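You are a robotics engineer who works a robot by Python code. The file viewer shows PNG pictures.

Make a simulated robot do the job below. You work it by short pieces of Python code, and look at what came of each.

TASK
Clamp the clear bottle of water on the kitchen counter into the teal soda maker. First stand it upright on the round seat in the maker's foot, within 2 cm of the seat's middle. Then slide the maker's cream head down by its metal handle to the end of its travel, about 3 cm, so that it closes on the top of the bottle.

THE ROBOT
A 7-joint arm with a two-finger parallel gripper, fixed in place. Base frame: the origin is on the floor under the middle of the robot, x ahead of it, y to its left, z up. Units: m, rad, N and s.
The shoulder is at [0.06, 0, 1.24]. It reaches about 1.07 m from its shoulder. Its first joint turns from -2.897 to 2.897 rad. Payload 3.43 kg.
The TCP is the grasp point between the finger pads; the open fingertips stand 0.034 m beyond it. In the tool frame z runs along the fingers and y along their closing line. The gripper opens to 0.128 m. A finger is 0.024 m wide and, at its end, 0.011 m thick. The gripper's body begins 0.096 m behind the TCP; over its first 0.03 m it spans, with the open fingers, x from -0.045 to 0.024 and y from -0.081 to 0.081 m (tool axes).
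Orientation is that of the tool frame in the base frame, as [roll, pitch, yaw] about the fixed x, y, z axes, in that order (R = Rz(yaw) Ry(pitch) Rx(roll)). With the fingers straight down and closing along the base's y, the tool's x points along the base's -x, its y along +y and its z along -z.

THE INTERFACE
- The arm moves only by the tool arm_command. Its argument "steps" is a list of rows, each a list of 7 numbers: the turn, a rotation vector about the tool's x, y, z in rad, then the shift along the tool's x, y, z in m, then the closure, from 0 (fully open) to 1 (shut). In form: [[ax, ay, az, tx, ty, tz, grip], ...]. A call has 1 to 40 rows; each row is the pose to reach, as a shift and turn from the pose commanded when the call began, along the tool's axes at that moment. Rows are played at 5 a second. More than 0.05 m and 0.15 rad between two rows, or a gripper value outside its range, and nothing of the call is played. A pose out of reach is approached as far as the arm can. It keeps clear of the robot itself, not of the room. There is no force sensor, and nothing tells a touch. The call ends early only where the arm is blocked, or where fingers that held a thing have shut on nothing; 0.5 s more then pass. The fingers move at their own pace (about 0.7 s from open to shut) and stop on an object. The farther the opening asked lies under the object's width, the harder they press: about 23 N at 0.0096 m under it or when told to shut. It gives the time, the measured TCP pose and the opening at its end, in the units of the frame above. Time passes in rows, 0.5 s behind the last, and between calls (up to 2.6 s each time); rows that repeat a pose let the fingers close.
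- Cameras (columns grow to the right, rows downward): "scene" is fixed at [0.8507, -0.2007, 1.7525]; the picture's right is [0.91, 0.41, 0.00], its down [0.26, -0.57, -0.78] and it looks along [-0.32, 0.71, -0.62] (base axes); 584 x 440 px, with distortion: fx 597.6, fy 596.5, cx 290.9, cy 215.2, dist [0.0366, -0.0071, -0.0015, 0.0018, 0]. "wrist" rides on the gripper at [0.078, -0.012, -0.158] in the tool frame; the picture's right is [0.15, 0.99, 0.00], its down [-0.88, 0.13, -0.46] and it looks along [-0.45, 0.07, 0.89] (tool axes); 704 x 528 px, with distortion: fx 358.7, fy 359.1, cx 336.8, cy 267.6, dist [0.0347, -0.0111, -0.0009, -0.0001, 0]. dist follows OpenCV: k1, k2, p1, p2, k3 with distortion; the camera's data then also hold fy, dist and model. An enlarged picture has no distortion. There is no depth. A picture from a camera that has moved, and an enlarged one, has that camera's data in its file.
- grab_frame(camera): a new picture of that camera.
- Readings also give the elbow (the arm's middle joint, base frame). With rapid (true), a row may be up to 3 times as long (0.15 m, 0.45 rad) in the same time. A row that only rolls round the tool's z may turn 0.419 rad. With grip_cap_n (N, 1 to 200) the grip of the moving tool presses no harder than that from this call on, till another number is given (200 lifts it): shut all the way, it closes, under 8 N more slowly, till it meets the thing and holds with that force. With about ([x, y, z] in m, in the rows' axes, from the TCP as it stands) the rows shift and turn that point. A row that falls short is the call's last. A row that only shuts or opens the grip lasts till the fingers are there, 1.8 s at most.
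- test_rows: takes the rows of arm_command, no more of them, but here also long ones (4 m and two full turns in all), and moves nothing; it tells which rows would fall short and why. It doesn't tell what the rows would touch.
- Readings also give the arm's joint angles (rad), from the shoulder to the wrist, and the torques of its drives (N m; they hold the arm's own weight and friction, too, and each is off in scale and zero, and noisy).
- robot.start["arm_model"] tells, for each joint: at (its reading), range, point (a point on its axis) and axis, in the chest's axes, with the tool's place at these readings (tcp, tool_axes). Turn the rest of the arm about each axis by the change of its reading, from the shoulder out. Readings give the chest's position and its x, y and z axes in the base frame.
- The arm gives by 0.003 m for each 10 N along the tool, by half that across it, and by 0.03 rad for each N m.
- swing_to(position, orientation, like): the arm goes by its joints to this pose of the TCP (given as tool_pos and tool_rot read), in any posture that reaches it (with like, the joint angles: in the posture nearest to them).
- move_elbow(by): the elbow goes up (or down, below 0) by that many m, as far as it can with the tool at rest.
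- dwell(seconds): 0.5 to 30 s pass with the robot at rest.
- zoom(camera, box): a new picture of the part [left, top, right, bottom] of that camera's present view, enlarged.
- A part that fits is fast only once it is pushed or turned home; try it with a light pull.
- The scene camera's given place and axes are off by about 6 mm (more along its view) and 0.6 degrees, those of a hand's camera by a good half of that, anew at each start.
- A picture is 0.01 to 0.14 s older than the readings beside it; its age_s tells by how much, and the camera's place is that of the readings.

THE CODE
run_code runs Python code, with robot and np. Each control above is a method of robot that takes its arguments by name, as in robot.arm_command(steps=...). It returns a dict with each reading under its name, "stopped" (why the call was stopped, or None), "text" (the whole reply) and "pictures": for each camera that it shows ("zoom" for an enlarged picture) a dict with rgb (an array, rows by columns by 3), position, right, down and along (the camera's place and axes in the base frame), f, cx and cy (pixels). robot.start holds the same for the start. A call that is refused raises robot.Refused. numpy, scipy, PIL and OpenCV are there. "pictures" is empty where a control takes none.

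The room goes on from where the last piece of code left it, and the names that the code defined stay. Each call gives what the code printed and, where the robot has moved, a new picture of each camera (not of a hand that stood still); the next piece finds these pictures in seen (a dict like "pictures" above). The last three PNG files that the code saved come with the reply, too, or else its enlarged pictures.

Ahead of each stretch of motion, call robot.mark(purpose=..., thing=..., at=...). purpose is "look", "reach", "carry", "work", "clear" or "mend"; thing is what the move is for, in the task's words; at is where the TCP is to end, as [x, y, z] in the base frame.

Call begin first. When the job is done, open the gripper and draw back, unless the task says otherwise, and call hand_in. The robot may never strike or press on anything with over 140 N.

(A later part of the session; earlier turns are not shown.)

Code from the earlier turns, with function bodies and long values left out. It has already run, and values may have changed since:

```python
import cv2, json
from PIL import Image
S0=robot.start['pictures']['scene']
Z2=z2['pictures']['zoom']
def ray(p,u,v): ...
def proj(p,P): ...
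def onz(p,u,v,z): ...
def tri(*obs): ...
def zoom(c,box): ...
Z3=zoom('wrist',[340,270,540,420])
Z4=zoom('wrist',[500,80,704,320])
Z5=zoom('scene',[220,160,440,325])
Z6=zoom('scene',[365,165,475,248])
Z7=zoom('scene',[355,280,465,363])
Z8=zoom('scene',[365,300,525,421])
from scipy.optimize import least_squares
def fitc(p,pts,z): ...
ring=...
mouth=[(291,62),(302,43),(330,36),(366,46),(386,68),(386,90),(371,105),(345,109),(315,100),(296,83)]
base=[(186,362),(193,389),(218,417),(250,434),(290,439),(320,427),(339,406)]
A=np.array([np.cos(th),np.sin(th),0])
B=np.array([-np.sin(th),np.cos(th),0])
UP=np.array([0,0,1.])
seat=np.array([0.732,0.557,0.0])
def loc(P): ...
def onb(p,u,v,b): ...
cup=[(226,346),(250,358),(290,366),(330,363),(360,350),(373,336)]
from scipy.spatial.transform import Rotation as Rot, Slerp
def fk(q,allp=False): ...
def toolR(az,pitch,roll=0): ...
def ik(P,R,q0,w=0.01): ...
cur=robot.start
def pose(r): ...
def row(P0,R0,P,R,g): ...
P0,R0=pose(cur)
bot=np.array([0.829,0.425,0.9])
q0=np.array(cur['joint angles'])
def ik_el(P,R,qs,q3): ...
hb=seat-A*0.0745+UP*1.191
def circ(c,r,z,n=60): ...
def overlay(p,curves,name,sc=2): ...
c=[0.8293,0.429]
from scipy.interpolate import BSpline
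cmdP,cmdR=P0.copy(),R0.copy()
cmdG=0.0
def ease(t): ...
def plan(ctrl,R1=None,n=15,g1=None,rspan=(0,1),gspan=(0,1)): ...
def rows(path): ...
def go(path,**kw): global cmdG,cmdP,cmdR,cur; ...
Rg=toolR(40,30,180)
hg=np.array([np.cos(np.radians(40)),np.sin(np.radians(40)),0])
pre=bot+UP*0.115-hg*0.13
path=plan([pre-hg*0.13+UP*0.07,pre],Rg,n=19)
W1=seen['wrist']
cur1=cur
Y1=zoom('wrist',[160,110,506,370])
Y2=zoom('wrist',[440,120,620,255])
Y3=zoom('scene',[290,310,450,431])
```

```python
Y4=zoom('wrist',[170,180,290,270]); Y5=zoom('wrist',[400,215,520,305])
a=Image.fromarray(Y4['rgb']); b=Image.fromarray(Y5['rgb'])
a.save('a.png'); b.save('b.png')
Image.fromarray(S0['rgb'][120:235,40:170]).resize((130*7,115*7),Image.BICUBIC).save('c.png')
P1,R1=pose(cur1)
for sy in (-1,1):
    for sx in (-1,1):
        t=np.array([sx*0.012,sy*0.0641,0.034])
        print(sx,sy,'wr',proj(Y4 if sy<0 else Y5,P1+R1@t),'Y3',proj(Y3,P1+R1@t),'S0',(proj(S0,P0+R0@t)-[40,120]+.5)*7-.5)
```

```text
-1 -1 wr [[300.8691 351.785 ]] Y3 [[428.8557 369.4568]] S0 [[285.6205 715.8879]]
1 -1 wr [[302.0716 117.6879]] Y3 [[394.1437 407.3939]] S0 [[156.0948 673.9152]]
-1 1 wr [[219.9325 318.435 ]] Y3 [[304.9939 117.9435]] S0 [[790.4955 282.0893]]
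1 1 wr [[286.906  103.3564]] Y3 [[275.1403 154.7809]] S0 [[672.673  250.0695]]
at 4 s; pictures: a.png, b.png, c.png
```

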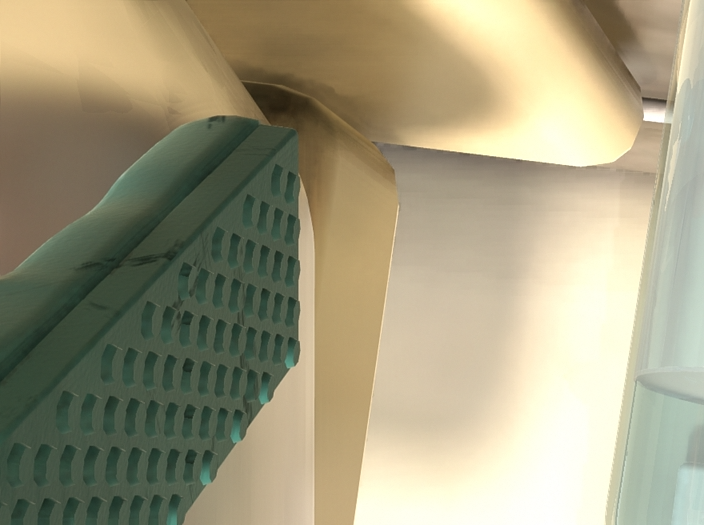

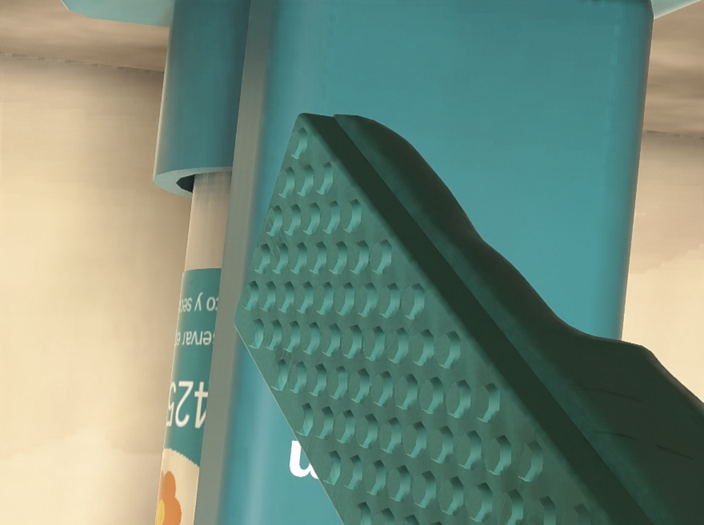

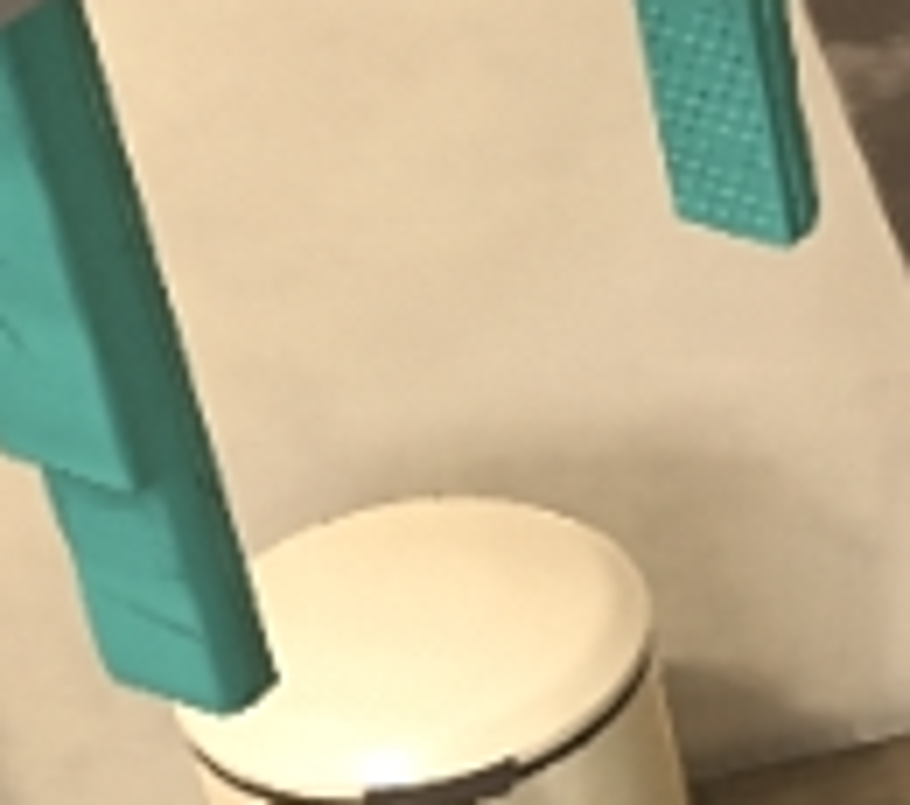

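```python
def corr(p,d,Rt=np.eye(3)):
    q=dict(p); Rr=Rot.from_rotvec(Rt@d[3:]).as_matrix()
    q['position']=p['position']+Rt@d[:3]
    for k in('right','down','along'): q[k]=Rr@p[k]
    return q
def cdist(p,pts,c,r,z):
    uv=proj(p,circ(c,r,z,721)); out=[]
    for x in pts:
        i=np.argmin(np.linalg.norm(uv[:-1]-x,axis=1)); t=uv[i+1]-uv[i]; t/=np.linalg.norm(t); e=x-uv[i]
        out.append(t[0]*e[1]-t[1]*e[0])
    return np.array(out)
def sil(p,pts,c,r):
    out=[]
    for u,v in pts:
        o,d=ray(p,u,v); h=d[:2]/np.linalg.norm(d[:2]); e=np.array(c)-o[:2]
        out.append(abs(h[0]*e[1]-h[1]*e[0])-r)
    return np.array(out)
ringW=[(66,287),(80,308),(130,328),(200,338),(280,342),(360,338),(430,325),(480,305),(494,288),(480,267),(420,246),(350,236),(280,233),(200,237),(130,249)]
baseW=[(281,37),(305,25),(340,20),(380,25),(415,38),(434,53)]
c7=lambda u,v:((u+.5)/7-.5+40,(v+.5)/7-.5+120)
def res(x,verbose=False):
    ds,dw=x[:6],x[6:12]; bx,by,br,zc,rb,sx,sy,sr,sz,zm,rm,zw,rw,tw,tz=x[12:27]
    s=lambda p:corr(p,ds); w0=lambda p:corr(p,dw,R0); w1=lambda p:corr(p,dw,R1)
    T=lambda a,b:np.array([a*tw,b*0.0641,tz])
    r={}
    r['prior']=np.r_[ds[:3]/0.005,ds[3:]/0.007,dw[:3]/0.0025,dw[3:]/0.004,(tw-0.012)/0.001,(tz-0.034)/0.001]
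    r['tipW']=np.r_[proj(w1(Y4),P1+R1@T(-1,-1))[0]-(300,362),proj(w1(Y4),P1+R1@T(1,-1))[0]-(297,128),proj(w1(Y5),P1+R1@T(-1,1))[0]-(234,323),proj(w1(Y5),P1+R1@T(1,1))[0]-(300,112)]/3
    r['tipS']=np.r_[proj(s(Y3),P1+R1@T(-1,1))[0]-(304,102),proj(s(Y3),P1+R1@T(1,1))[0]-(276,139),proj(s(Y3),P1+R1@T(-1,-1))[0]-(429,355)]/2.5
    r['tipS0']=np.r_[proj(s(S0),P0+R0@T(-1,1))[0]-c7(790,248),proj(s(S0),P0+R0@T(1,1))[0]-c7(676,217),proj(s(S0),P0+R0@T(-1,-1))[0]-c7(281,682)]/1.0
    r['ringS']=cdist(s(Z7),ring,(sx,sy),sr,sz)/2.5
    r['ringW']=cdist(w1(Y2),ringW,(sx,sy),sr,sz)/3
    r['baseS']=cdist(s(Z8),base[1:-1],(bx,by),rb,zc)/2.5
    r['baseW']=cdist(w1(Y1),baseW,(bx,by),rb,zc)/2.5
    r['mouth']=cdist(s(Z8),mouth,(bx,by),rm,zm)/2.5
    r['silW']=sil(w1(Y1),[(268,80),(250,200),(235,310),(440,100),(428,200),(416,310)],(bx,by),br)/0.001
    r['silS']=sil(s(Z8),[(188,330),(207,220),(394,250),(355,375)],(bx,by),br)/0.001
    r['silW0']=sil(w0(Z3),[(174,240),(190,325),(290,205),(322,295)],(bx,by),br)/0.002
    t=[]
    for a,b in [((Z5,206,187),(Z4,521,215)),((Z5,274,302),(Z4,351,314)),((Z5,521,234),(Z4,440,483)),((Z5,354,70),(Z4,598,424)),((Z2,138,226),(Z3,352,100))]:
        o1,d1=ray(s(a[0]),*a[1:]); o2,d2=ray(w0(b[0]),*b[1:]); n=np.cross(d1,d2); t.append((o1-o2)@n/np.linalg.norm(n))
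    r['tie']=np.array(t)/0.002
    if verbose:
        for k,v in r.items(): print(k,v.round(1))
    return np.concatenate(list(r.values()))
x0=np.r_[np.zeros(12),0.829,0.425,0.038,0.9,0.035,0.732,0.557,0.0455,0.925,1.1,0.019,1.0,0.036,0.012,0.034]
sol=least_squares(res,x0,x_scale=0.003,diff_step=None); x=sol.x; res(x,True)
print(x[:6],x[6:12]); print(dict(zip('bx,by,br,zc,rb,sx,sy,sr,sz,zm,rm,zw,rw,tw,tz'.split(','),x[12:].round(4))))
ds,dw=x[:6],x[6:12]
# rim height
for h in (0.005,0.006,0.007,0.008): print(h,cdist(corr(Y2,dw,R1),[(200,209),(290,204),(380,210)],x[17:19],x[19],x[20]-h))
```

```text
prior [ 0.3 -0.2 -0.5 -0.5  0.1 -0.  -0.1 -0.5  0.7 -1.1  0.1  0.3 -0.2 -0.9]
tipW [-0.3 -0.5  0.9  0.1 -0.4  0.6 -0.2 -0. ]
tipS [ 0.3  0.8 -0.1  0.5 -0.1 -0.2]
tipS0 [-0.3  0.1 -0.5  0.1  0.2 -0.2]
ringS [-0.3 -0.1  0.7  0.4 -0.3 -0.5  0.9  0.9  0.2 -0.3  0.4 -0.4 -0.1  0.8
  1.1  0.6]
ringW [-0.6 -0.2  0.1 -0.4 -0.4 -0.3 -0.6 -0.6 -0.2 -0.  -0.3 -0.4 -0.4 -0.4
 -0.5]
baseS [ 0.3 -0.   0.1  0.5 -0. ]
baseW [-0.6 -0.6  0.1  0.3  0.2 -0. ]
mouth [ 0.   0.3  0.   0.1 -0.2 -0.5 -0.1  0.   0.2  0.3]
silW [-0.9 -0.1 -0.  -0.4 -0.4  0.1]
silS [-1.1  0.7  0.9  0.3]
silW0 [0.5 1.  0.1 0.1]
tie [-0.  -0.4  0.4  0.1 -0.2]
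[ 0.0014 -0.0011 -0.0027 -0.0036  0.0007 -0.    ] [-0.0003 -0.0014  0.0016 -0.0046  0.0004  0.0014]
{'bx': np.float64(0.8302), 'by': np.float64(0.4206), 'br': np.float64(0.0369), 'zc': np.float64(0.9013), 'rb': np.float64(0.0346), 'sx': np.float64(0.7337), 'sy': np.float64(0.5477), 'sr': np.float64(0.0449), 'sz': np.float64(0.9256), 'zm': np.float64(1.0991), 'rm': np.float64(0.0188), 'zw': np.float64(-5.299), 'rw': np.float64(15.6028), 'tw': np.float64(0.0118), 'tz': np.float64(0.0331)}
0.005 [3.6529 3.6943 3.3898]
0.006 [-0.9326 -1.1236 -1.4966]
0.007 [-5.5066 -5.9384 -6.3809]
0.008 [-10.0757 -10.7503 -11.2632]
at 4 s; pictures: none, as the robot has not moved
```

```python
bot=np.array([x[12],x[13],x[15]]); seat=np.array([x[17],x[18],0.]); zseat=x[20]-0.0058; xs=x.copy()
G=bot+UP*0.088
path=plan([G-hg*0.05+UP*0.003,G],n=9,g1=0.2,gspan=(0.3,1))
path+= [(G,Rg,1.0)]
go(path);
```

```text
t: 7.8
tool_pos: [0.8302, 0.4194, 0.9887]
tool_rot: [-3.138, 1.048, -2.443]
opening: 0.0746
joint angles: [0.237, 1.34, -1.58, 1.41, -2.513, 0.663, -2.285]
joint torques: [-1.17, 29.96, 15.81, 4.2, -0.32, -0.98, 0.06]
elbow: [0.4803, -0.0592, 1.1433]
joints allow a turn about the tool's z of: [6.283, -1.745]
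chest position: [0.0605, 0.0001, 1.2407]
chest axes: [[1.0, -0.0007, 0.0], [0.0007, 1.0, 0.0], [0.0, 0.0, 1.0]]
stopped None err [ 0.     -0.0012 -0.0006] [-0.0009 -0.0018 -0.0027]
at 8 s; pictures: scene, wrist
```

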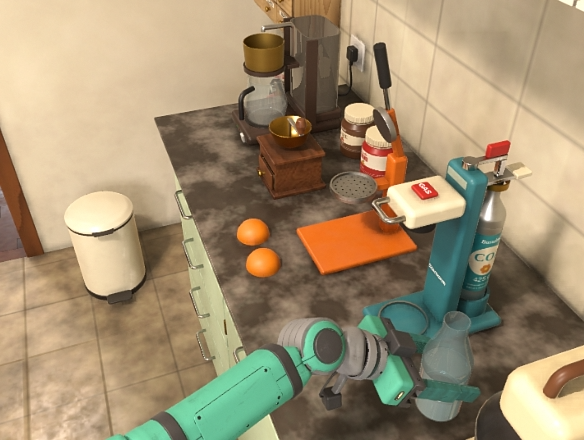

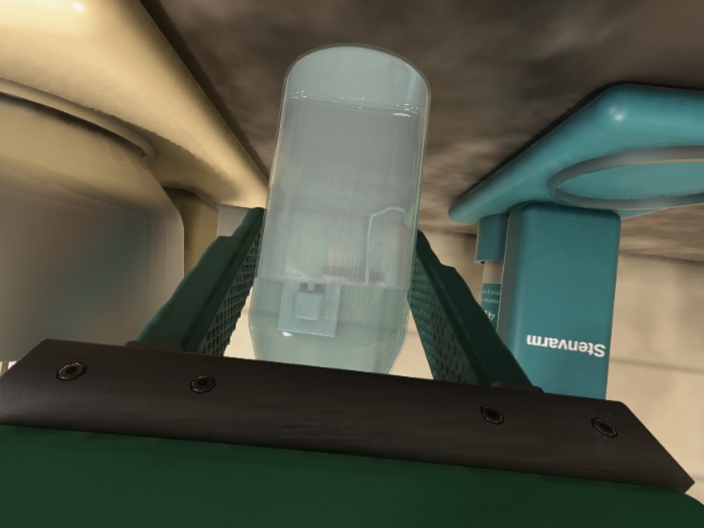

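```python
W2=seen['wrist']; S2=seen['scene']; cur2=cur; P2,R2=pose(cur)
Y6=zoom('scene',[365,305,525,426])
def botc(c,z0): return [circ(c,.0346,z0),circ(c,.0373,z0+.004),circ(c,.0373,z0+.12),circ(c,.0188,z0+.178),circ(c,.0188,z0+.198)]
cs=botc(bot,bot[2])+[circ(seat,0.0449,0.9256)]
overlay(corr(W2,dw,R2),cs,'a.png'); overlay(corr(Y6,ds),cs,'b.png')
for z in (1.14,1.145,1.15,1.155,1.16):
    q,e=fitc(corr(Z6,ds),cup,z); print(z,loc([q[0],q[1],z]),q[2],e)
print('bar',loc(onb(corr(Z6,ds),78,250,0)), 'bottle',loc(bot))
```

```text
1.14 [0.0071 0.0114 1.14  ] 0.027485844913298852 0.0001337654743475275
1.145 [0.0034 0.0062 1.145 ] 0.027260495183786062 0.00013266876390175333
1.15 [-0.0002  0.0011  1.15  ] 0.027035145454274406 0.0001315720534285983
1.155 [-0.0039 -0.0041  1.155 ] 0.026809795724671067 0.00013047534297676647
1.16 [-0.0076 -0.0092  1.16  ] 0.026584445995333668 0.00012937863252739795
bar [-0.0736  0.      1.1927] bottle [-0.0206 -0.1582  0.9013]
at 8 s; pictures: a.png, b.png
```

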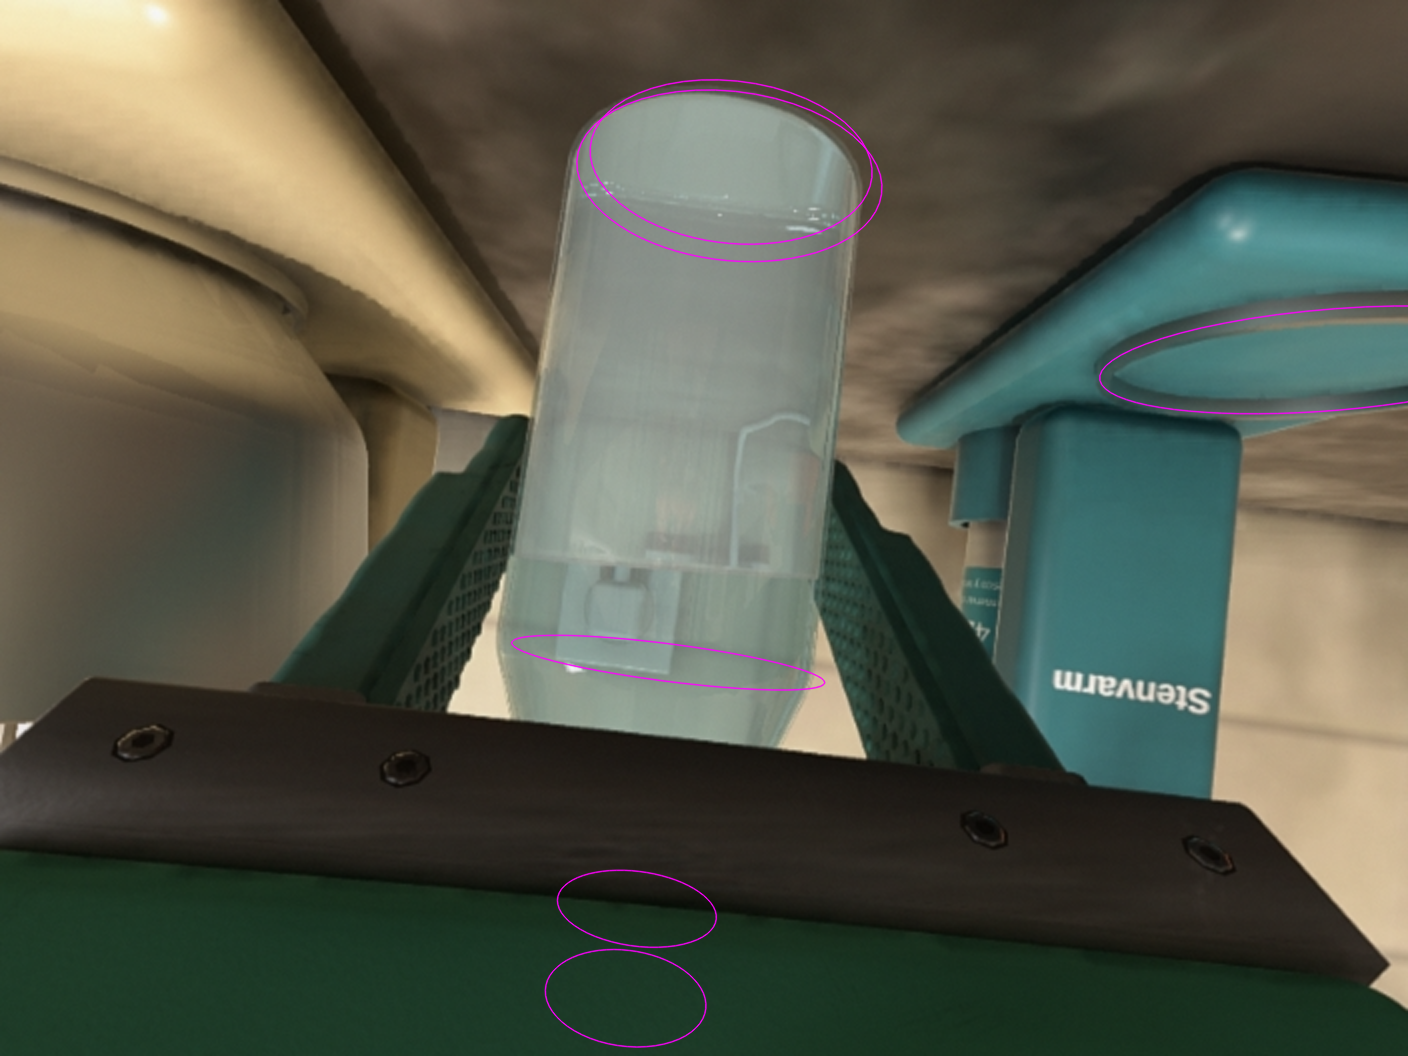

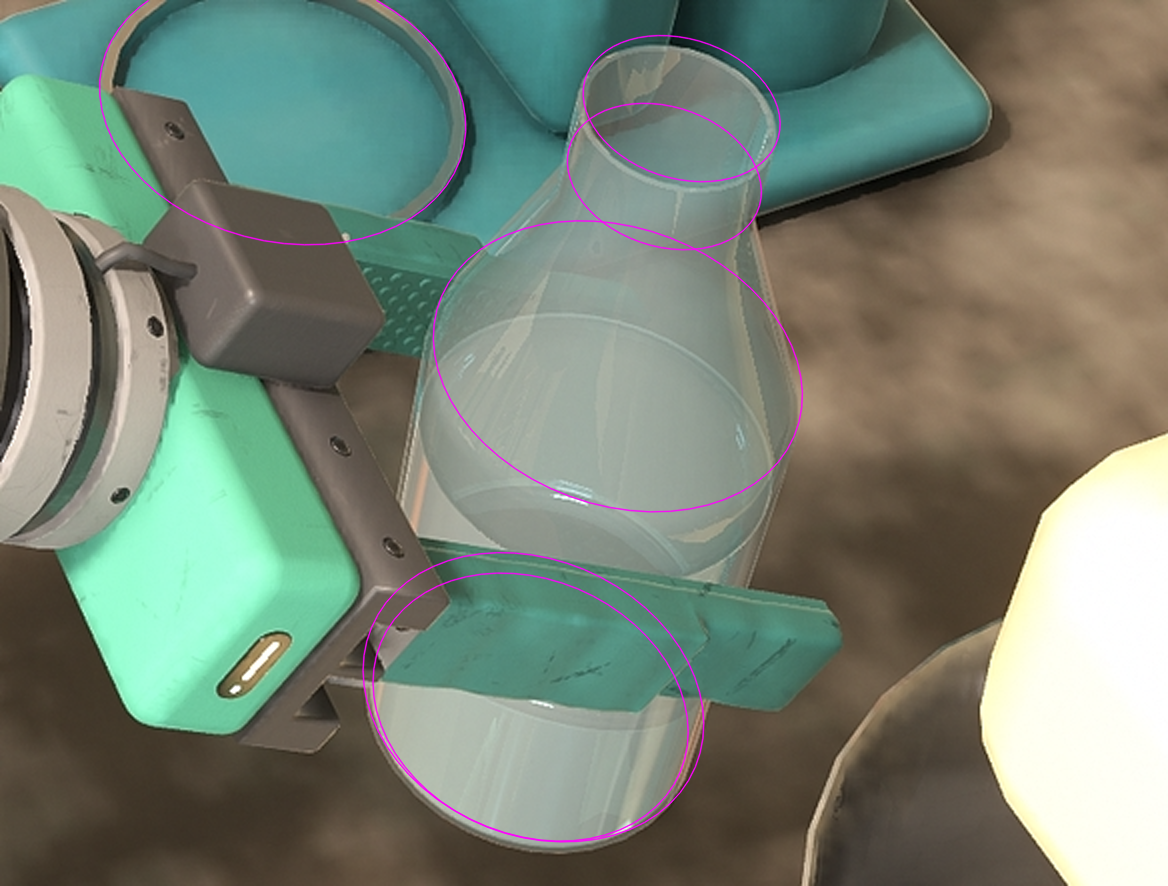

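```python
Rs=toolR(44.6,30,180)
def L(a,b,z): return seat+A*a+B*b+UP*z
zc_=1.0215
path=plan([G+UP*0.036-A*0.003,L(-0.045,-0.085,1.025),L(-0.04,-0.015,1.022),L(0,0,zc_)],Rs,n=16,rspan=(0.15,0.9))
print(robot.test_rows(steps=rows(path))['text'])
print(np.array([loc(p[0]) for p in path]))
robot.mark(purpose='carry',thing='clear bottle of water',at=[float(v) for v in L(0,0,1.007)])
go(path);
```

```text
every row is in reach
[[-0.0208 -0.1582  0.9916]
 [-0.0215 -0.1576  0.998 ]
 [-0.023  -0.155   1.0075]
 [-0.026  -0.1476  1.0176]
 [-0.0304 -0.1345  1.0239]
 [-0.0353 -0.1181  1.0251]
 [-0.0394 -0.1003  1.025 ]
 [-0.0421 -0.0816  1.0246]
 [-0.043  -0.0627  1.024 ]
 [-0.0418 -0.0444  1.0233]
 [-0.0363 -0.0283  1.0226]
 [-0.027  -0.0162  1.0221]
 [-0.0168 -0.0082  1.0218]
 [-0.008  -0.0034  1.0216]
 [-0.0021 -0.0008  1.0215]
 [ 0.      0.      1.0215]]
t: 11.2
tool_pos: [0.7333, 0.5482, 1.0213]
tool_rot: [-3.137, 1.046, -2.355]
opening: 0.0746
joint angles: [0.052, 1.36, -1.538, 1.491, -2.583, 0.822, -2.168]
joint torques: [0.59, 32.89, 19.5, 4.11, -1.31, -1.02, 0.15]
elbow: [0.4864, 0.0196, 1.1485]
joints allow a turn about the tool's z of: [5.934, -2.094]
chest position: [0.0597, 0.0002, 1.2405]
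chest axes: [[1.0, 0.0001, -0.0001], [-0.0001, 1.0, -0.0001], [0.0001, 0.0001, 1.0]]
stopped None err [-0.0004  0.0005 -0.0002] [-0.0025 -0.0008  0.0042]
at 11 s; pictures: scene, wrist
```

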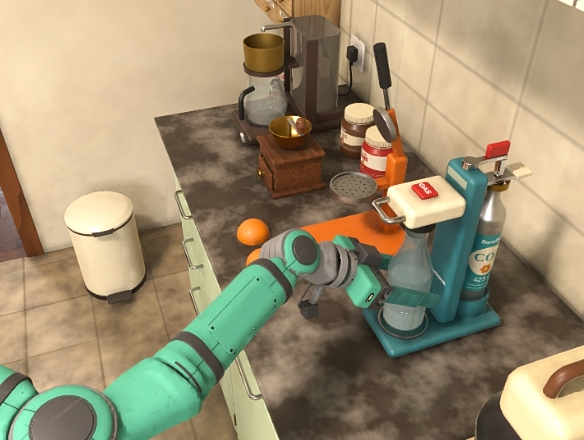

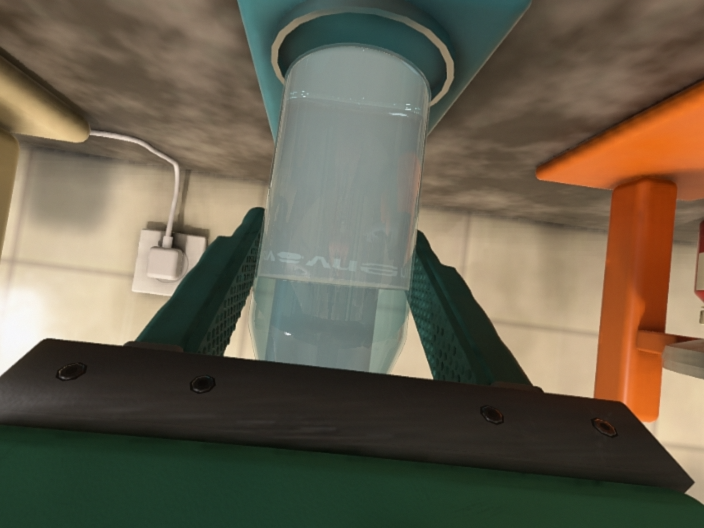

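```python
W3=seen['wrist']; S3=seen['scene']; cur3=cur; P3,R3=pose(cur)
Y7=zoom('wrist',[250,0,480,172]); Y8=zoom('scene',[330,220,495,345])
cs=botc(P3,P3[2]-0.0874)+[circ(seat,0.0449,0.9256)]
overlay(corr(Y7,dw,R3),cs,'a.png'); overlay(corr(Y8,ds),cs,'b.png')
```

```text
at 11 s; pictures: a.png, b.png
```

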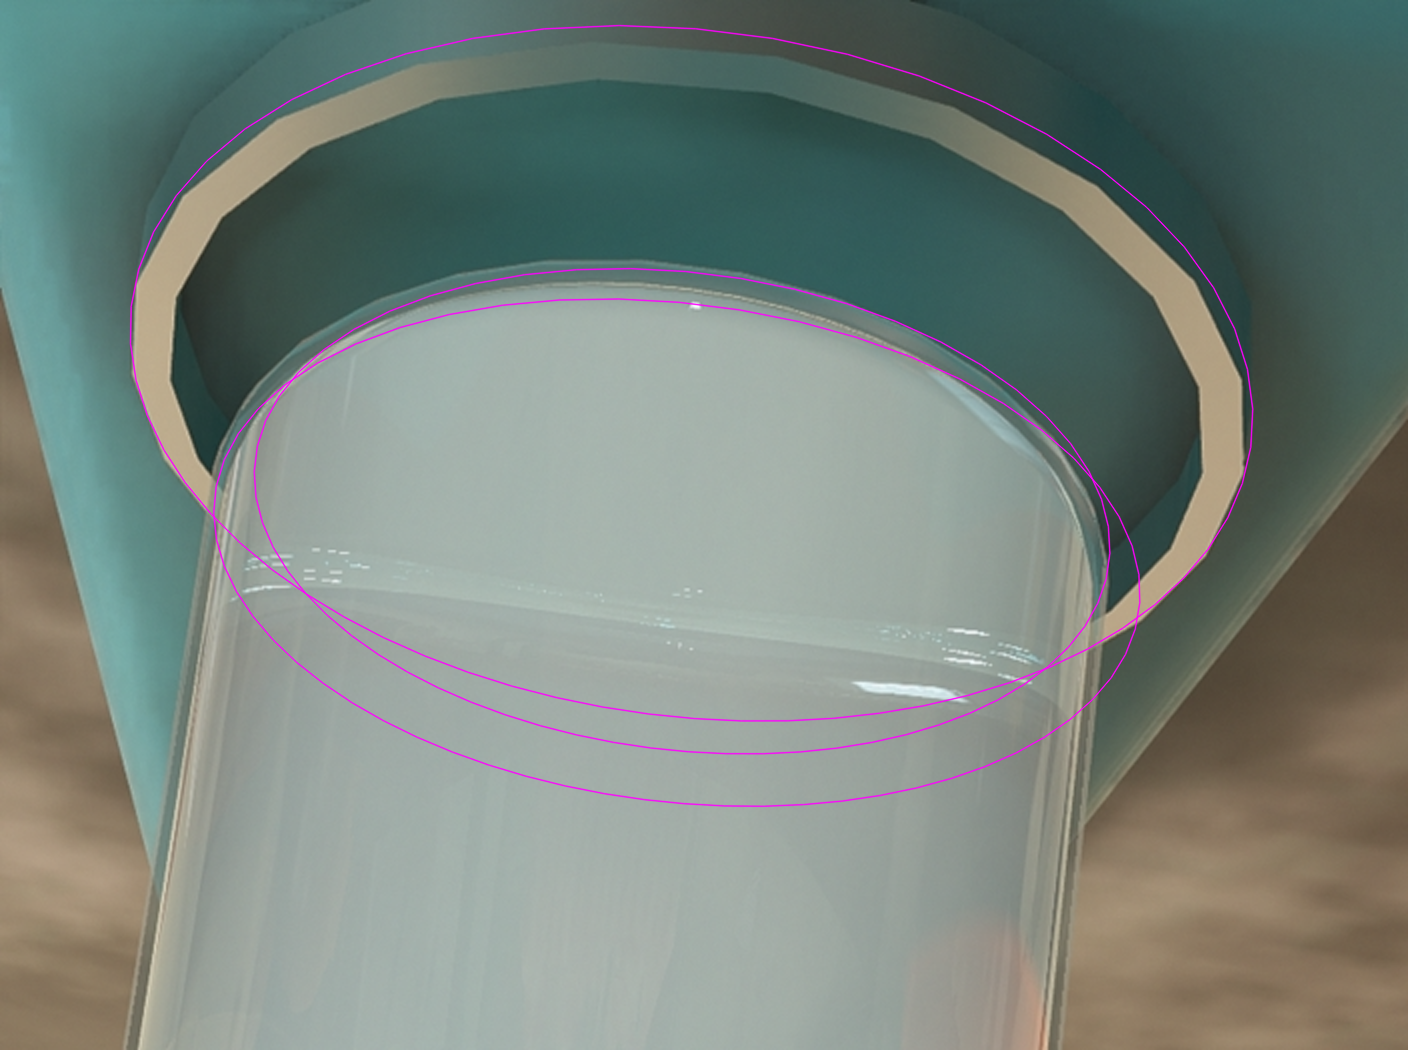

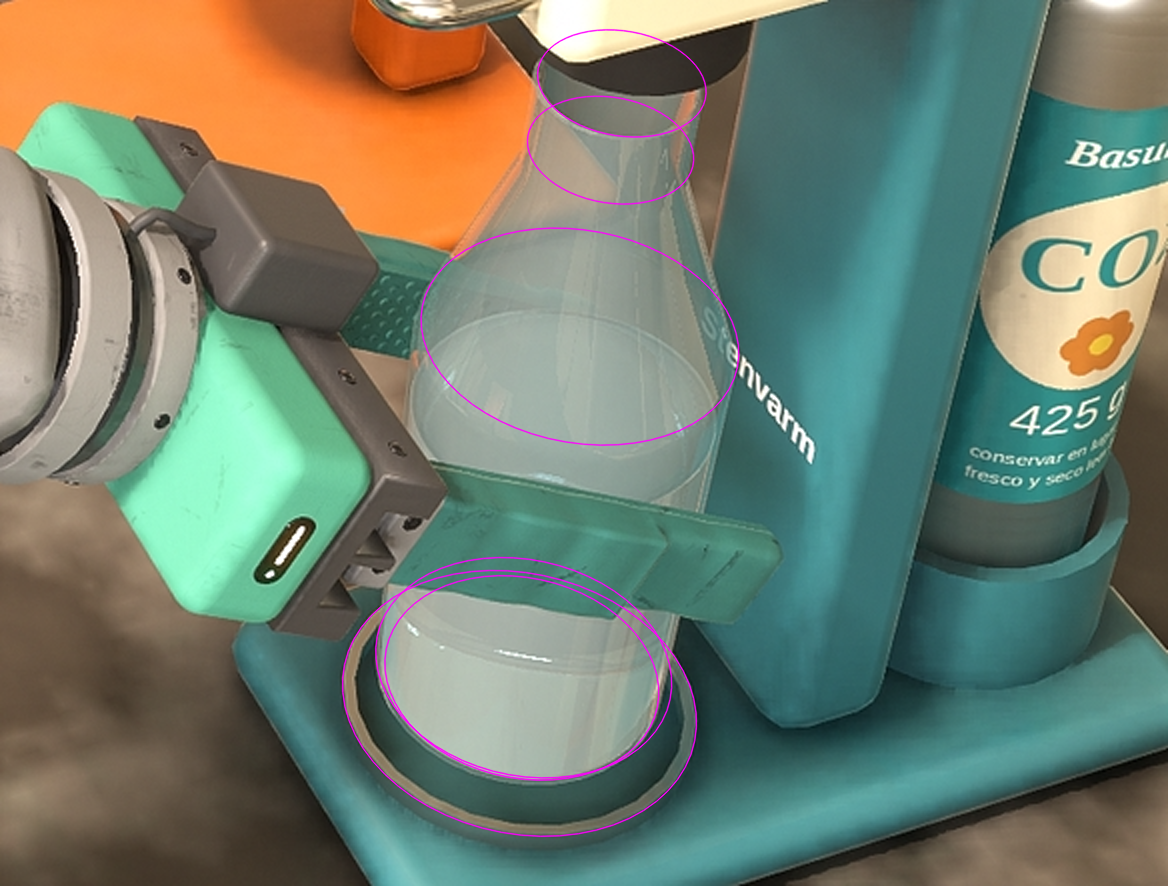

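```python
go(plan([L(0.0005,0.0,1.0068)],n=5));
W4=cur['pictures'].get('wrist'); P4,R4=pose(cur)
Y9=zoom('wrist',[250,0,480,172]); Y10=zoom('scene',[330,220,495,345])
```

```text
t: 12.3
tool_pos: [0.7344, 0.5484, 1.009]
tool_rot: [-3.137, 1.046, -2.358]
opening: 0.0746
joint angles: [0.049, 1.342, -1.546, 1.477, -2.604, 0.808, -2.162]
joint torques: [0.08, 30.76, 16.82, 3.43, -0.94, -0.87, 0.12]
elbow: [0.4853, 0.0177, 1.146]
joints allow a turn about the tool's z of: [5.934, -2.094]
chest position: [0.0596, 0.0001, 1.2405]
chest axes: [[1.0, 0.0001, 0.0], [-0.0001, 1.0, 0.0], [0.0, 0.0, 1.0]]
stopped None err [0.0003 0.0003 0.0022] [-0.0025 -0.0008  0.0012]
at 12 s; pictures: scene, wrist, 040_zoom.png, 041_zoom.png
```

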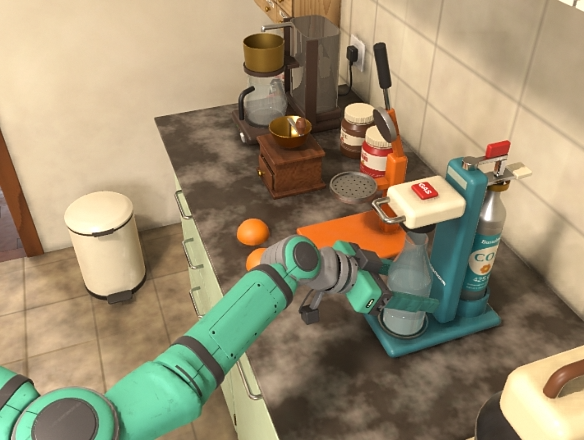

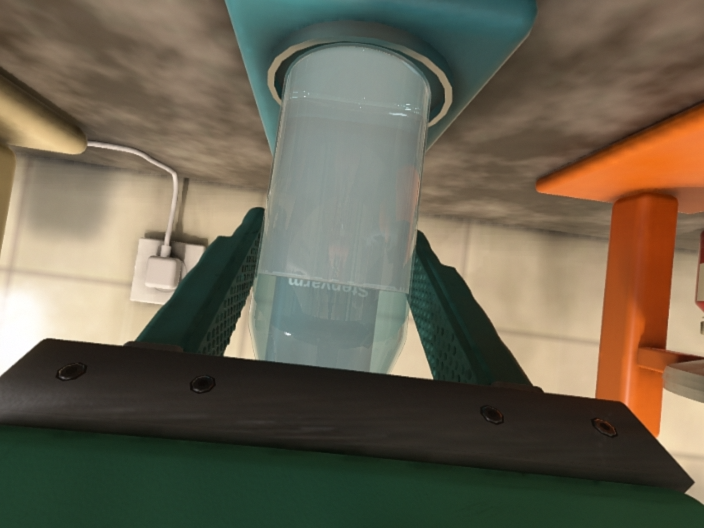

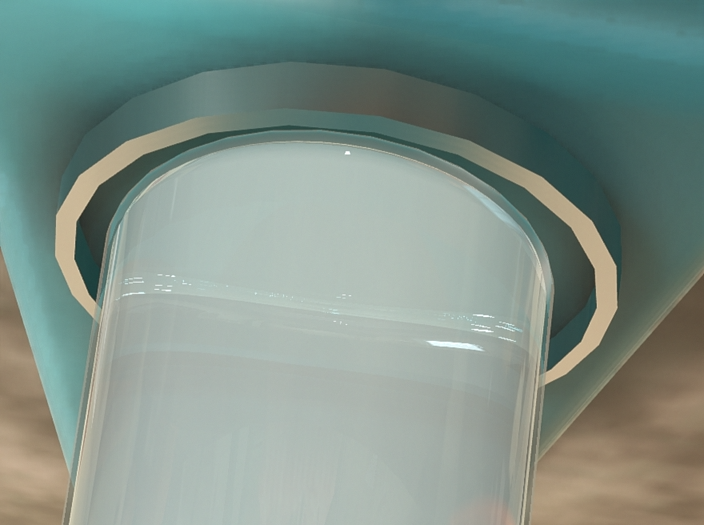

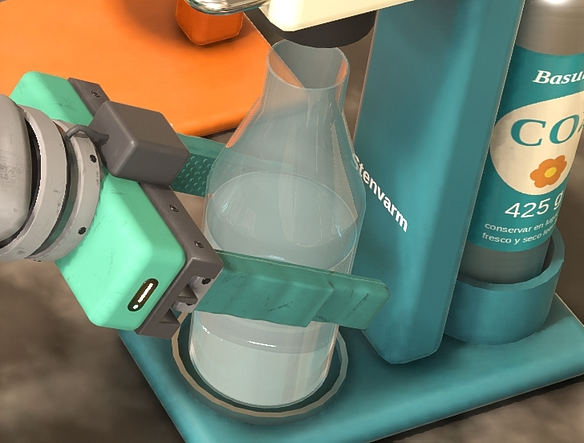

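```python
hb=L(-0.0736,0,1.193)
for p in (0,5,10,15,20):
    Rh=toolR(44.6,p,-90)
    keys=[(L(-0.12,0,1.03),Rs),(hb-Rh[:,2]*0.07,Rh),(hb-Rh[:,2]*0.018,Rh),(hb-Rh[:,2]*0.018-UP*0.04,Rh)]
    print(p,robot.test_rows(steps=[row(cmdP,cmdR,P,R,0.5) for P,R in keys])['text'])
    q=np.array(cur['joint angles']); Pp,Rp=cmdP,cmdR
    for P,R in keys:
        sl=Slerp([0,1],Rot.from_matrix([Rp,R]))
        for s in np.linspace(0,1,9)[1:]: q,e=ik(Pp+(P-Pp)*s,sl(s).as_matrix(),q)
        Pp,Rp=P,R
    print('  ',q.round(2),round(e,3),fk(q,1)[2][3].round(2))
```

```text
0 would fall short: row 2, 3, 4 (row 2: joint 5 at its end (1 is at the shoulder); short by 0.014 m and 0.122 rad; another posture of the arm reaches the last pose)
   [-1.35  0.77  1.02  1.93 -2.86  1.02 -2.37] 0.009 [0.16 0.3  0.94]
5 would fall short: row 2, 3, 4 (row 2: joint 5 at its end (1 is at the shoulder); short by 0.023 m and 0.209 rad; another posture of the arm reaches the last pose)
   [-0.64  0.56  0.07  1.93 -2.86  1.02 -1.77] 0.051 [0.27 0.16 0.89]
10 would fall short: row 3, 4 (row 3: joint 5 at its end (1 is at the shoulder); short by 0.005 m and 0.0 rad; another posture of the arm reaches the last pose)
   [ 0.11  0.91 -1.01  1.93 -2.86  1.02 -1.01] 0.035 [ 0.42 -0.01  0.99]
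15 every row is in reach
   [ 0.07  0.92 -0.97  1.92 -2.85  1.13 -1.01] 0.0 [0.42 0.01 1.  ]
20 every row is in reach
   [ 0.06  0.99 -0.97  1.9  -2.76  1.22 -1.  ] 0.0 [0.44 0.01 1.02]
at 12 s; pictures: scene, wrist
```

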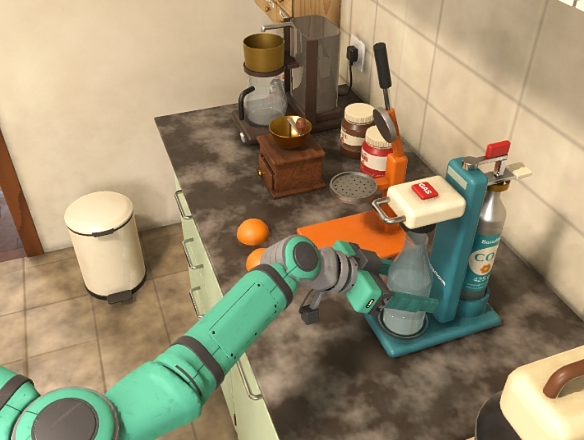

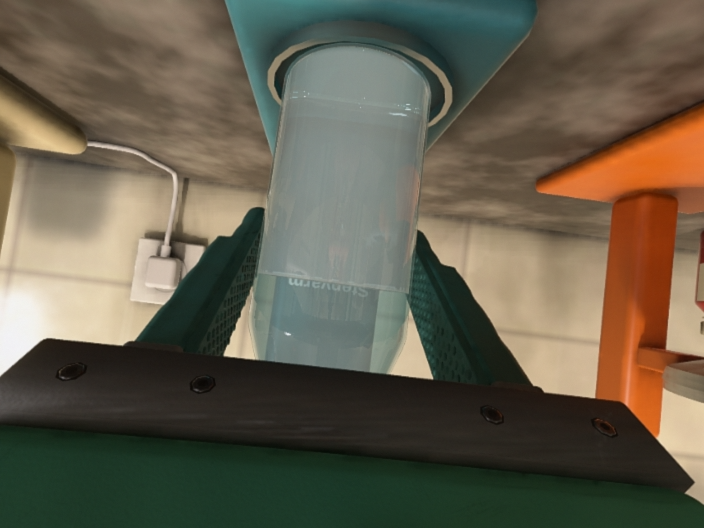

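```python
Rh=toolR(44.6,20,-90); preh=hb-Rh[:,2]*0.066
robot.mark(purpose='clear',thing='clear bottle of water',at=[float(v) for v in cmdP])
go([(cmdP,cmdR,0.15)])
path=plan([L(-0.14,0,1.017),L(-0.165,0,1.17),preh],Rh,n=19,g1=0.72,rspan=(0.36,0.97),gspan=(0.45,0.85))
for P,R,g in path:
    h=0.064*(1-g)
    tips=np.array([loc(P+R@np.array([a,b,0.034])) for a in(-.012,.012) for b in (-h-.011,-h,h,h+.011)])
    print(loc(P),round(g,2),'tip a max',tips[:,0].max().round(3),'z',tips[:,2].min().round(3),tips[:,2].max().round(3))
t=robot.test_rows(steps=rows(path))['text']; print(t)
if t.startswith('every row') and cur['opening']>0.1:
    robot.mark(purpose='reach',thing="metal handle of the soda maker's head",at=[float(v) for v in hb-Rh[:,2]*0.02])
    go(path)
```

```text
t: 13.3
tool_pos: [0.7344, 0.5488, 1.0069]
tool_rot: [-3.138, 1.049, -2.356]
opening: 0.1085
joint angles: [0.049, 1.339, -1.548, 1.475, -2.609, 0.805, -2.161]
joint torques: [-0.01, 30.52, 15.87, 3.26, -0.61, -0.58, 0.07]
elbow: [0.4873, 0.0197, 1.1429]
joints allow a turn about the tool's z of: [5.934, -2.094]
chest position: [0.0596, 0.0001, 1.2405]
chest axes: [[1.0, 0.0001, 0.0], [-0.0001, 1.0, 0.0], [0.0, 0.0, 1.0]]
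stopped None err [0.0003 0.0007 0.0001] [-0.     -0.0025  0.0041]
[-0.002 -0.     1.007] 0.15 tip a max 0.033 z 0.98 1.0
[-0.0092 -0.      1.0076] 0.15 tip a max 0.026 z 0.98 1.001
[-0.0206 -0.      1.0088] 0.15 tip a max 0.015 z 0.981 1.002
[-0.0354  0.      1.0108] 0.15 tip a max 0.0 z 0.983 1.004
[-0.0531 -0.      1.0141] 0.15 tip a max -0.018 z 0.987 1.007
[-0.073   0.      1.0191] 0.15 tip a max -0.038 z 0.992 1.012
[-0.0941  0.      1.0267] 0.15 tip a max -0.059 z 0.999 1.02
[-0.1151 -0.      1.0379] 0.15 tip a max -0.078 z 1.008 1.034
[-0.1338  0.      1.0539] 0.18 tip a max -0.095 z 1.019 1.056
[-0.1471  0.      1.0748] 0.26 tip a max -0.105 z 1.033 1.084
[-0.1533 -0.      1.0986] 0.33 tip a max -0.108 z 1.052 1.114
[-0.1558 -0.      1.1223] 0.41 tip a max -0.109 z 1.072 1.143
[-0.1561  0.      1.1447] 0.48 tip a max -0.109 z 1.093 1.168
[-0.1541  0.      1.1651] 0.56 tip a max -0.107 z 1.115 1.189
[-0.1503 -0.      1.1827] 0.63 tip a max -0.105 z 1.136 1.204
[-0.1454  0.      1.1968] 0.71 tip a max -0.102 z 1.155 1.214
[-0.1406 -0.      1.2071] 0.72 tip a max -0.098 z 1.168 1.223
[-0.137  -0.      1.2134] 0.72 tip a max -0.095 z 1.175 1.229
[-0.1356 -0.      1.2156] 0.72 tip a max -0.094 z 1.177 1.231
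every row is in reach
Traceback (most recent call last):
  File "code20", line 13, in <module>
    go(path)
    ~~^^^^^^
  File "code10", line 20, in go
    cur=robot.arm_command(steps=rows(path),**kw)
Refused: row 11 steps farther than a row can; nothing moved
at 13 s; pictures: scene, wrist
```

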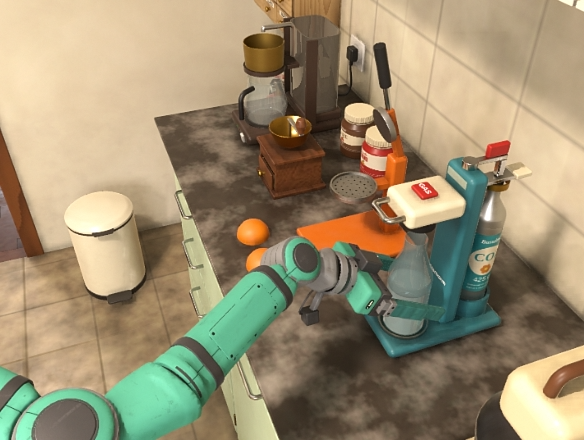

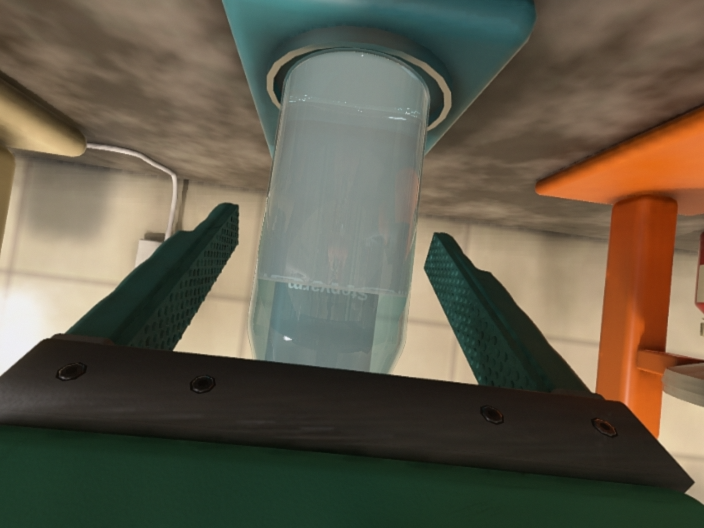

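```python
path=plan([L(-0.14,0,1.017),L(-0.165,0,1.17),preh],Rh,n=24,g1=0.72,rspan=(0.3,1.0),gspan=(0.45,0.85))
rs=[cmdR]+[p[1] for p in path]
print(max(Rot.from_matrix(a.T@b).magnitude() for a,b in zip(rs,rs[1:])))
robot.mark(purpose='reach',thing="metal handle of the soda maker's head",at=[float(v) for v in hb-Rh[:,2]*0.02])
go(path);
```

```text
0.14074149129851682
t: 18.5
tool_pos: [0.6369, 0.4511, 1.2173]
tool_rot: [1.922, 0.003, 2.349]
opening: 0.0358
joint angles: [0.082, 1.044, -0.911, 2.03, -2.691, 1.372, -0.984]
joint torques: [0.25, 26.06, 11.03, 4.79, -0.71, -0.93, 0.14]
elbow: [0.4509, -0.0004, 1.0426]
joints allow a turn about the tool's z of: [4.363, -3.142]
chest position: [0.0597, 0.0001, 1.2405]
chest axes: [[1.0, -0.0005, 0.0001], [0.0005, 1.0, 0.0], [-0.0001, 0.0, 1.0]]
stopped None err [-0.0002 -0.0014  0.0017] [-0.0036 -0.0006 -0.0002]
at 19 s; pictures: scene, wrist
```

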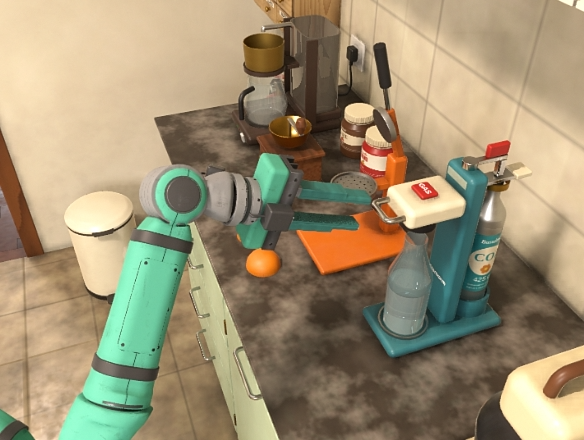

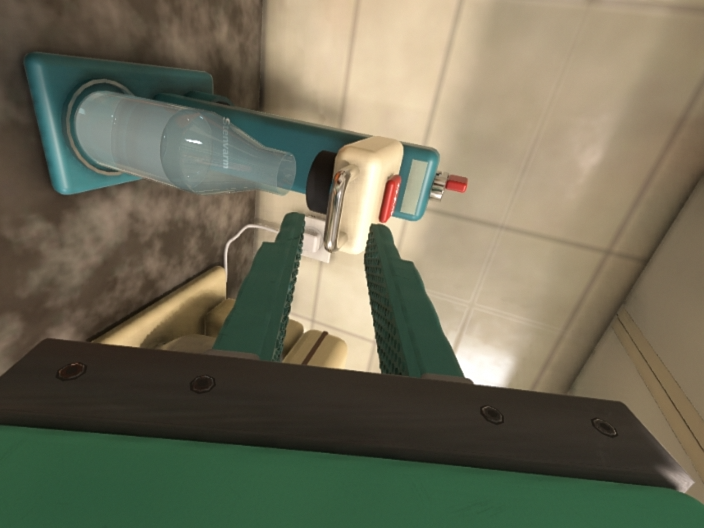

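```python
W5=seen['wrist']; S5=seen['scene']; P5,R5=pose(cur); cur5=cur
Y11=zoom('wrist',[240,120,440,270]); Y12=zoom('scene',[340,160,490,273])
def box(a0,a1,b0,b1,z): return np.array([L(a0,b0,z),L(a1,b0,z),L(a1,b1,z),L(a0,b1,z),L(a0,b0,z)])
def headc(dz): return [np.array([L(-0.044,0.025,1.192+dz),L(-0.066,0.025,1.192+dz),L(-0.0736,0.018,1.192+dz),L(-0.0736,-0.018,1.192+dz),L(-0.066,-0.025,1.192+dz),L(-0.044,-0.025,1.192+dz)]),circ(seat,0.027,1.151+dz)]
cs=headc(0)+[circ(seat,0.0188,1.119)]
overlay(corr(Y11,dw,R5),cs,'a.png'); overlay(corr(Y12,ds),cs,'b.png')
```

```text
at 19 s; pictures: a.png, b.png
```

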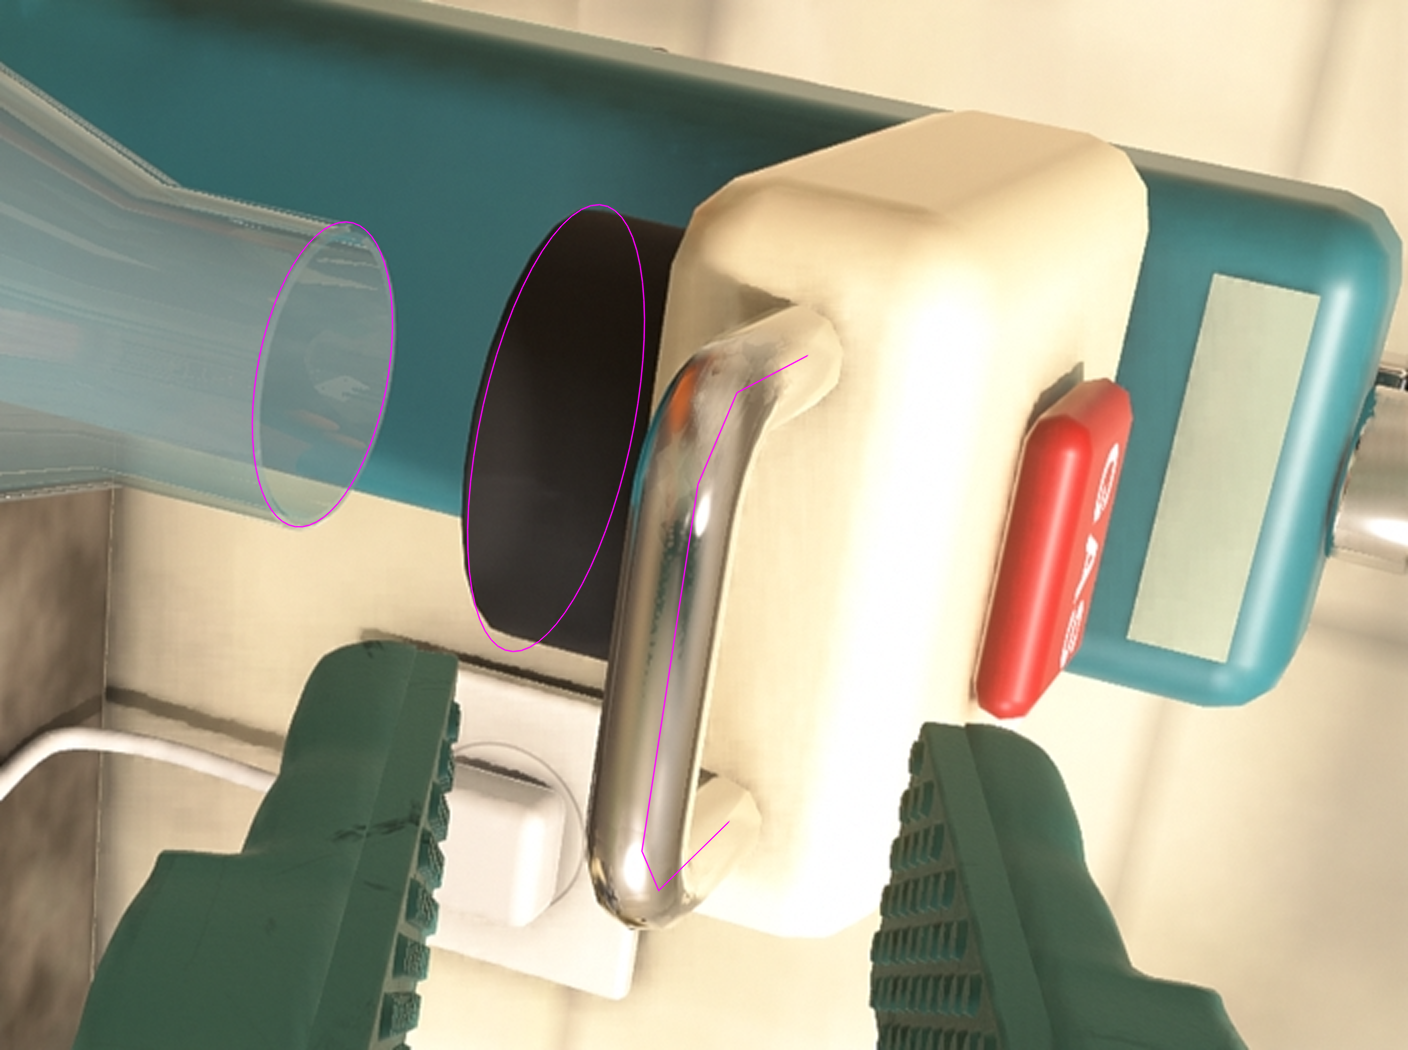

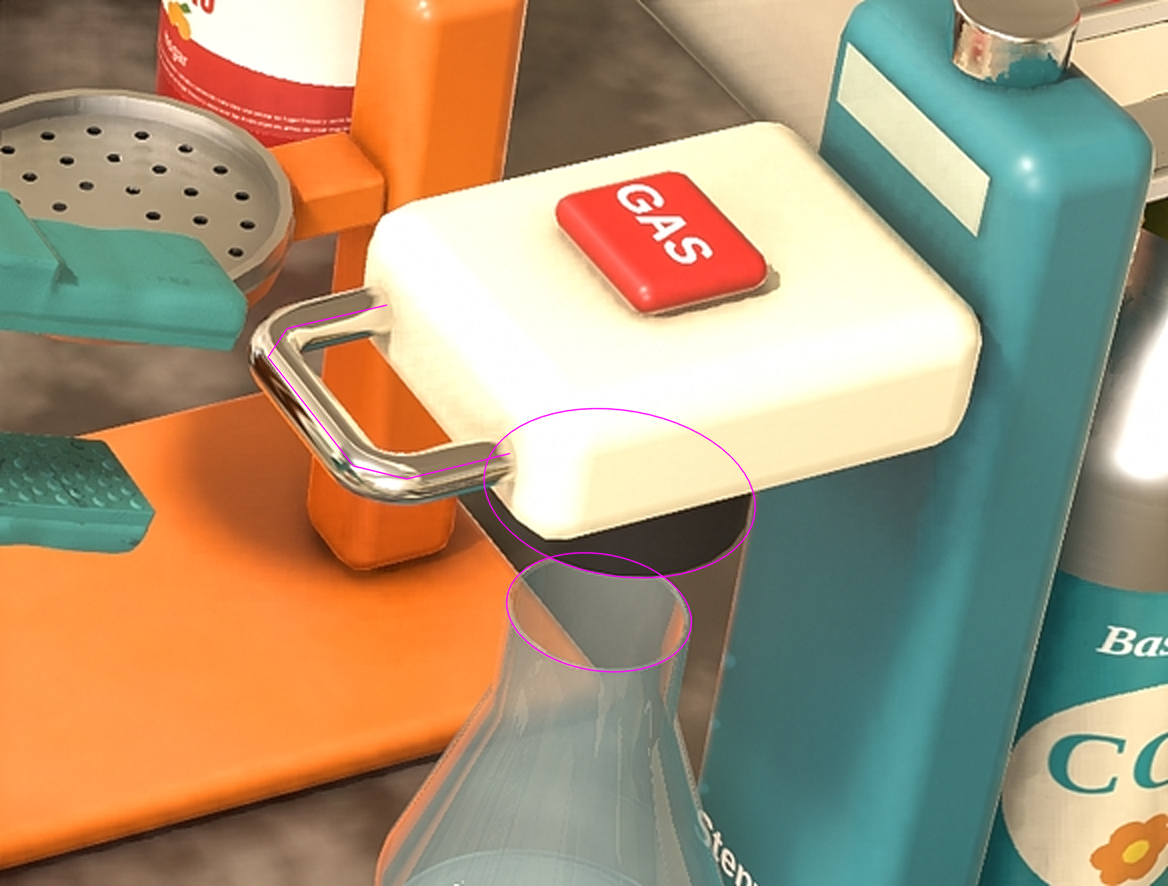

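```python
hb=L(-0.074,0,1.191); H=hb-Rh[:,2]*0.0195
path=plan([H],n=6); path+=[(H,Rh,1.0)]
go(path);
P6,R6=pose(cur); cur6=cur
Y13=zoom('wrist',[240,150,440,300]); Y14=zoom('scene',[340,160,490,273])
```

```text
t: 20.6
tool_pos: [0.6683, 0.4837, 1.1983]
tool_rot: [1.921, 0.007, 2.348]
opening: 0.0095
joint angles: [0.038, 1.052, -0.929, 1.899, -2.717, 1.272, -1.002]
joint torques: [-1.89, 26.59, 10.77, 6.75, -0.04, -1.34, 0.49]
elbow: [0.4494, 0.0159, 1.044]
joints allow a turn about the tool's z of: [4.363, -3.142]
chest position: [0.0599, 0.0, 1.2405]
chest axes: [[1.0, 0.0, 0.0], [0.0, 1.0, 0.0], [0.0, 0.0, 1.0]]
stopped None err [0.0003 0.0008 0.0006] [-0.0058 -0.0041 -0.0012]
at 21 s; pictures: scene, wrist, 058_zoom.png, 059_zoom.png
```

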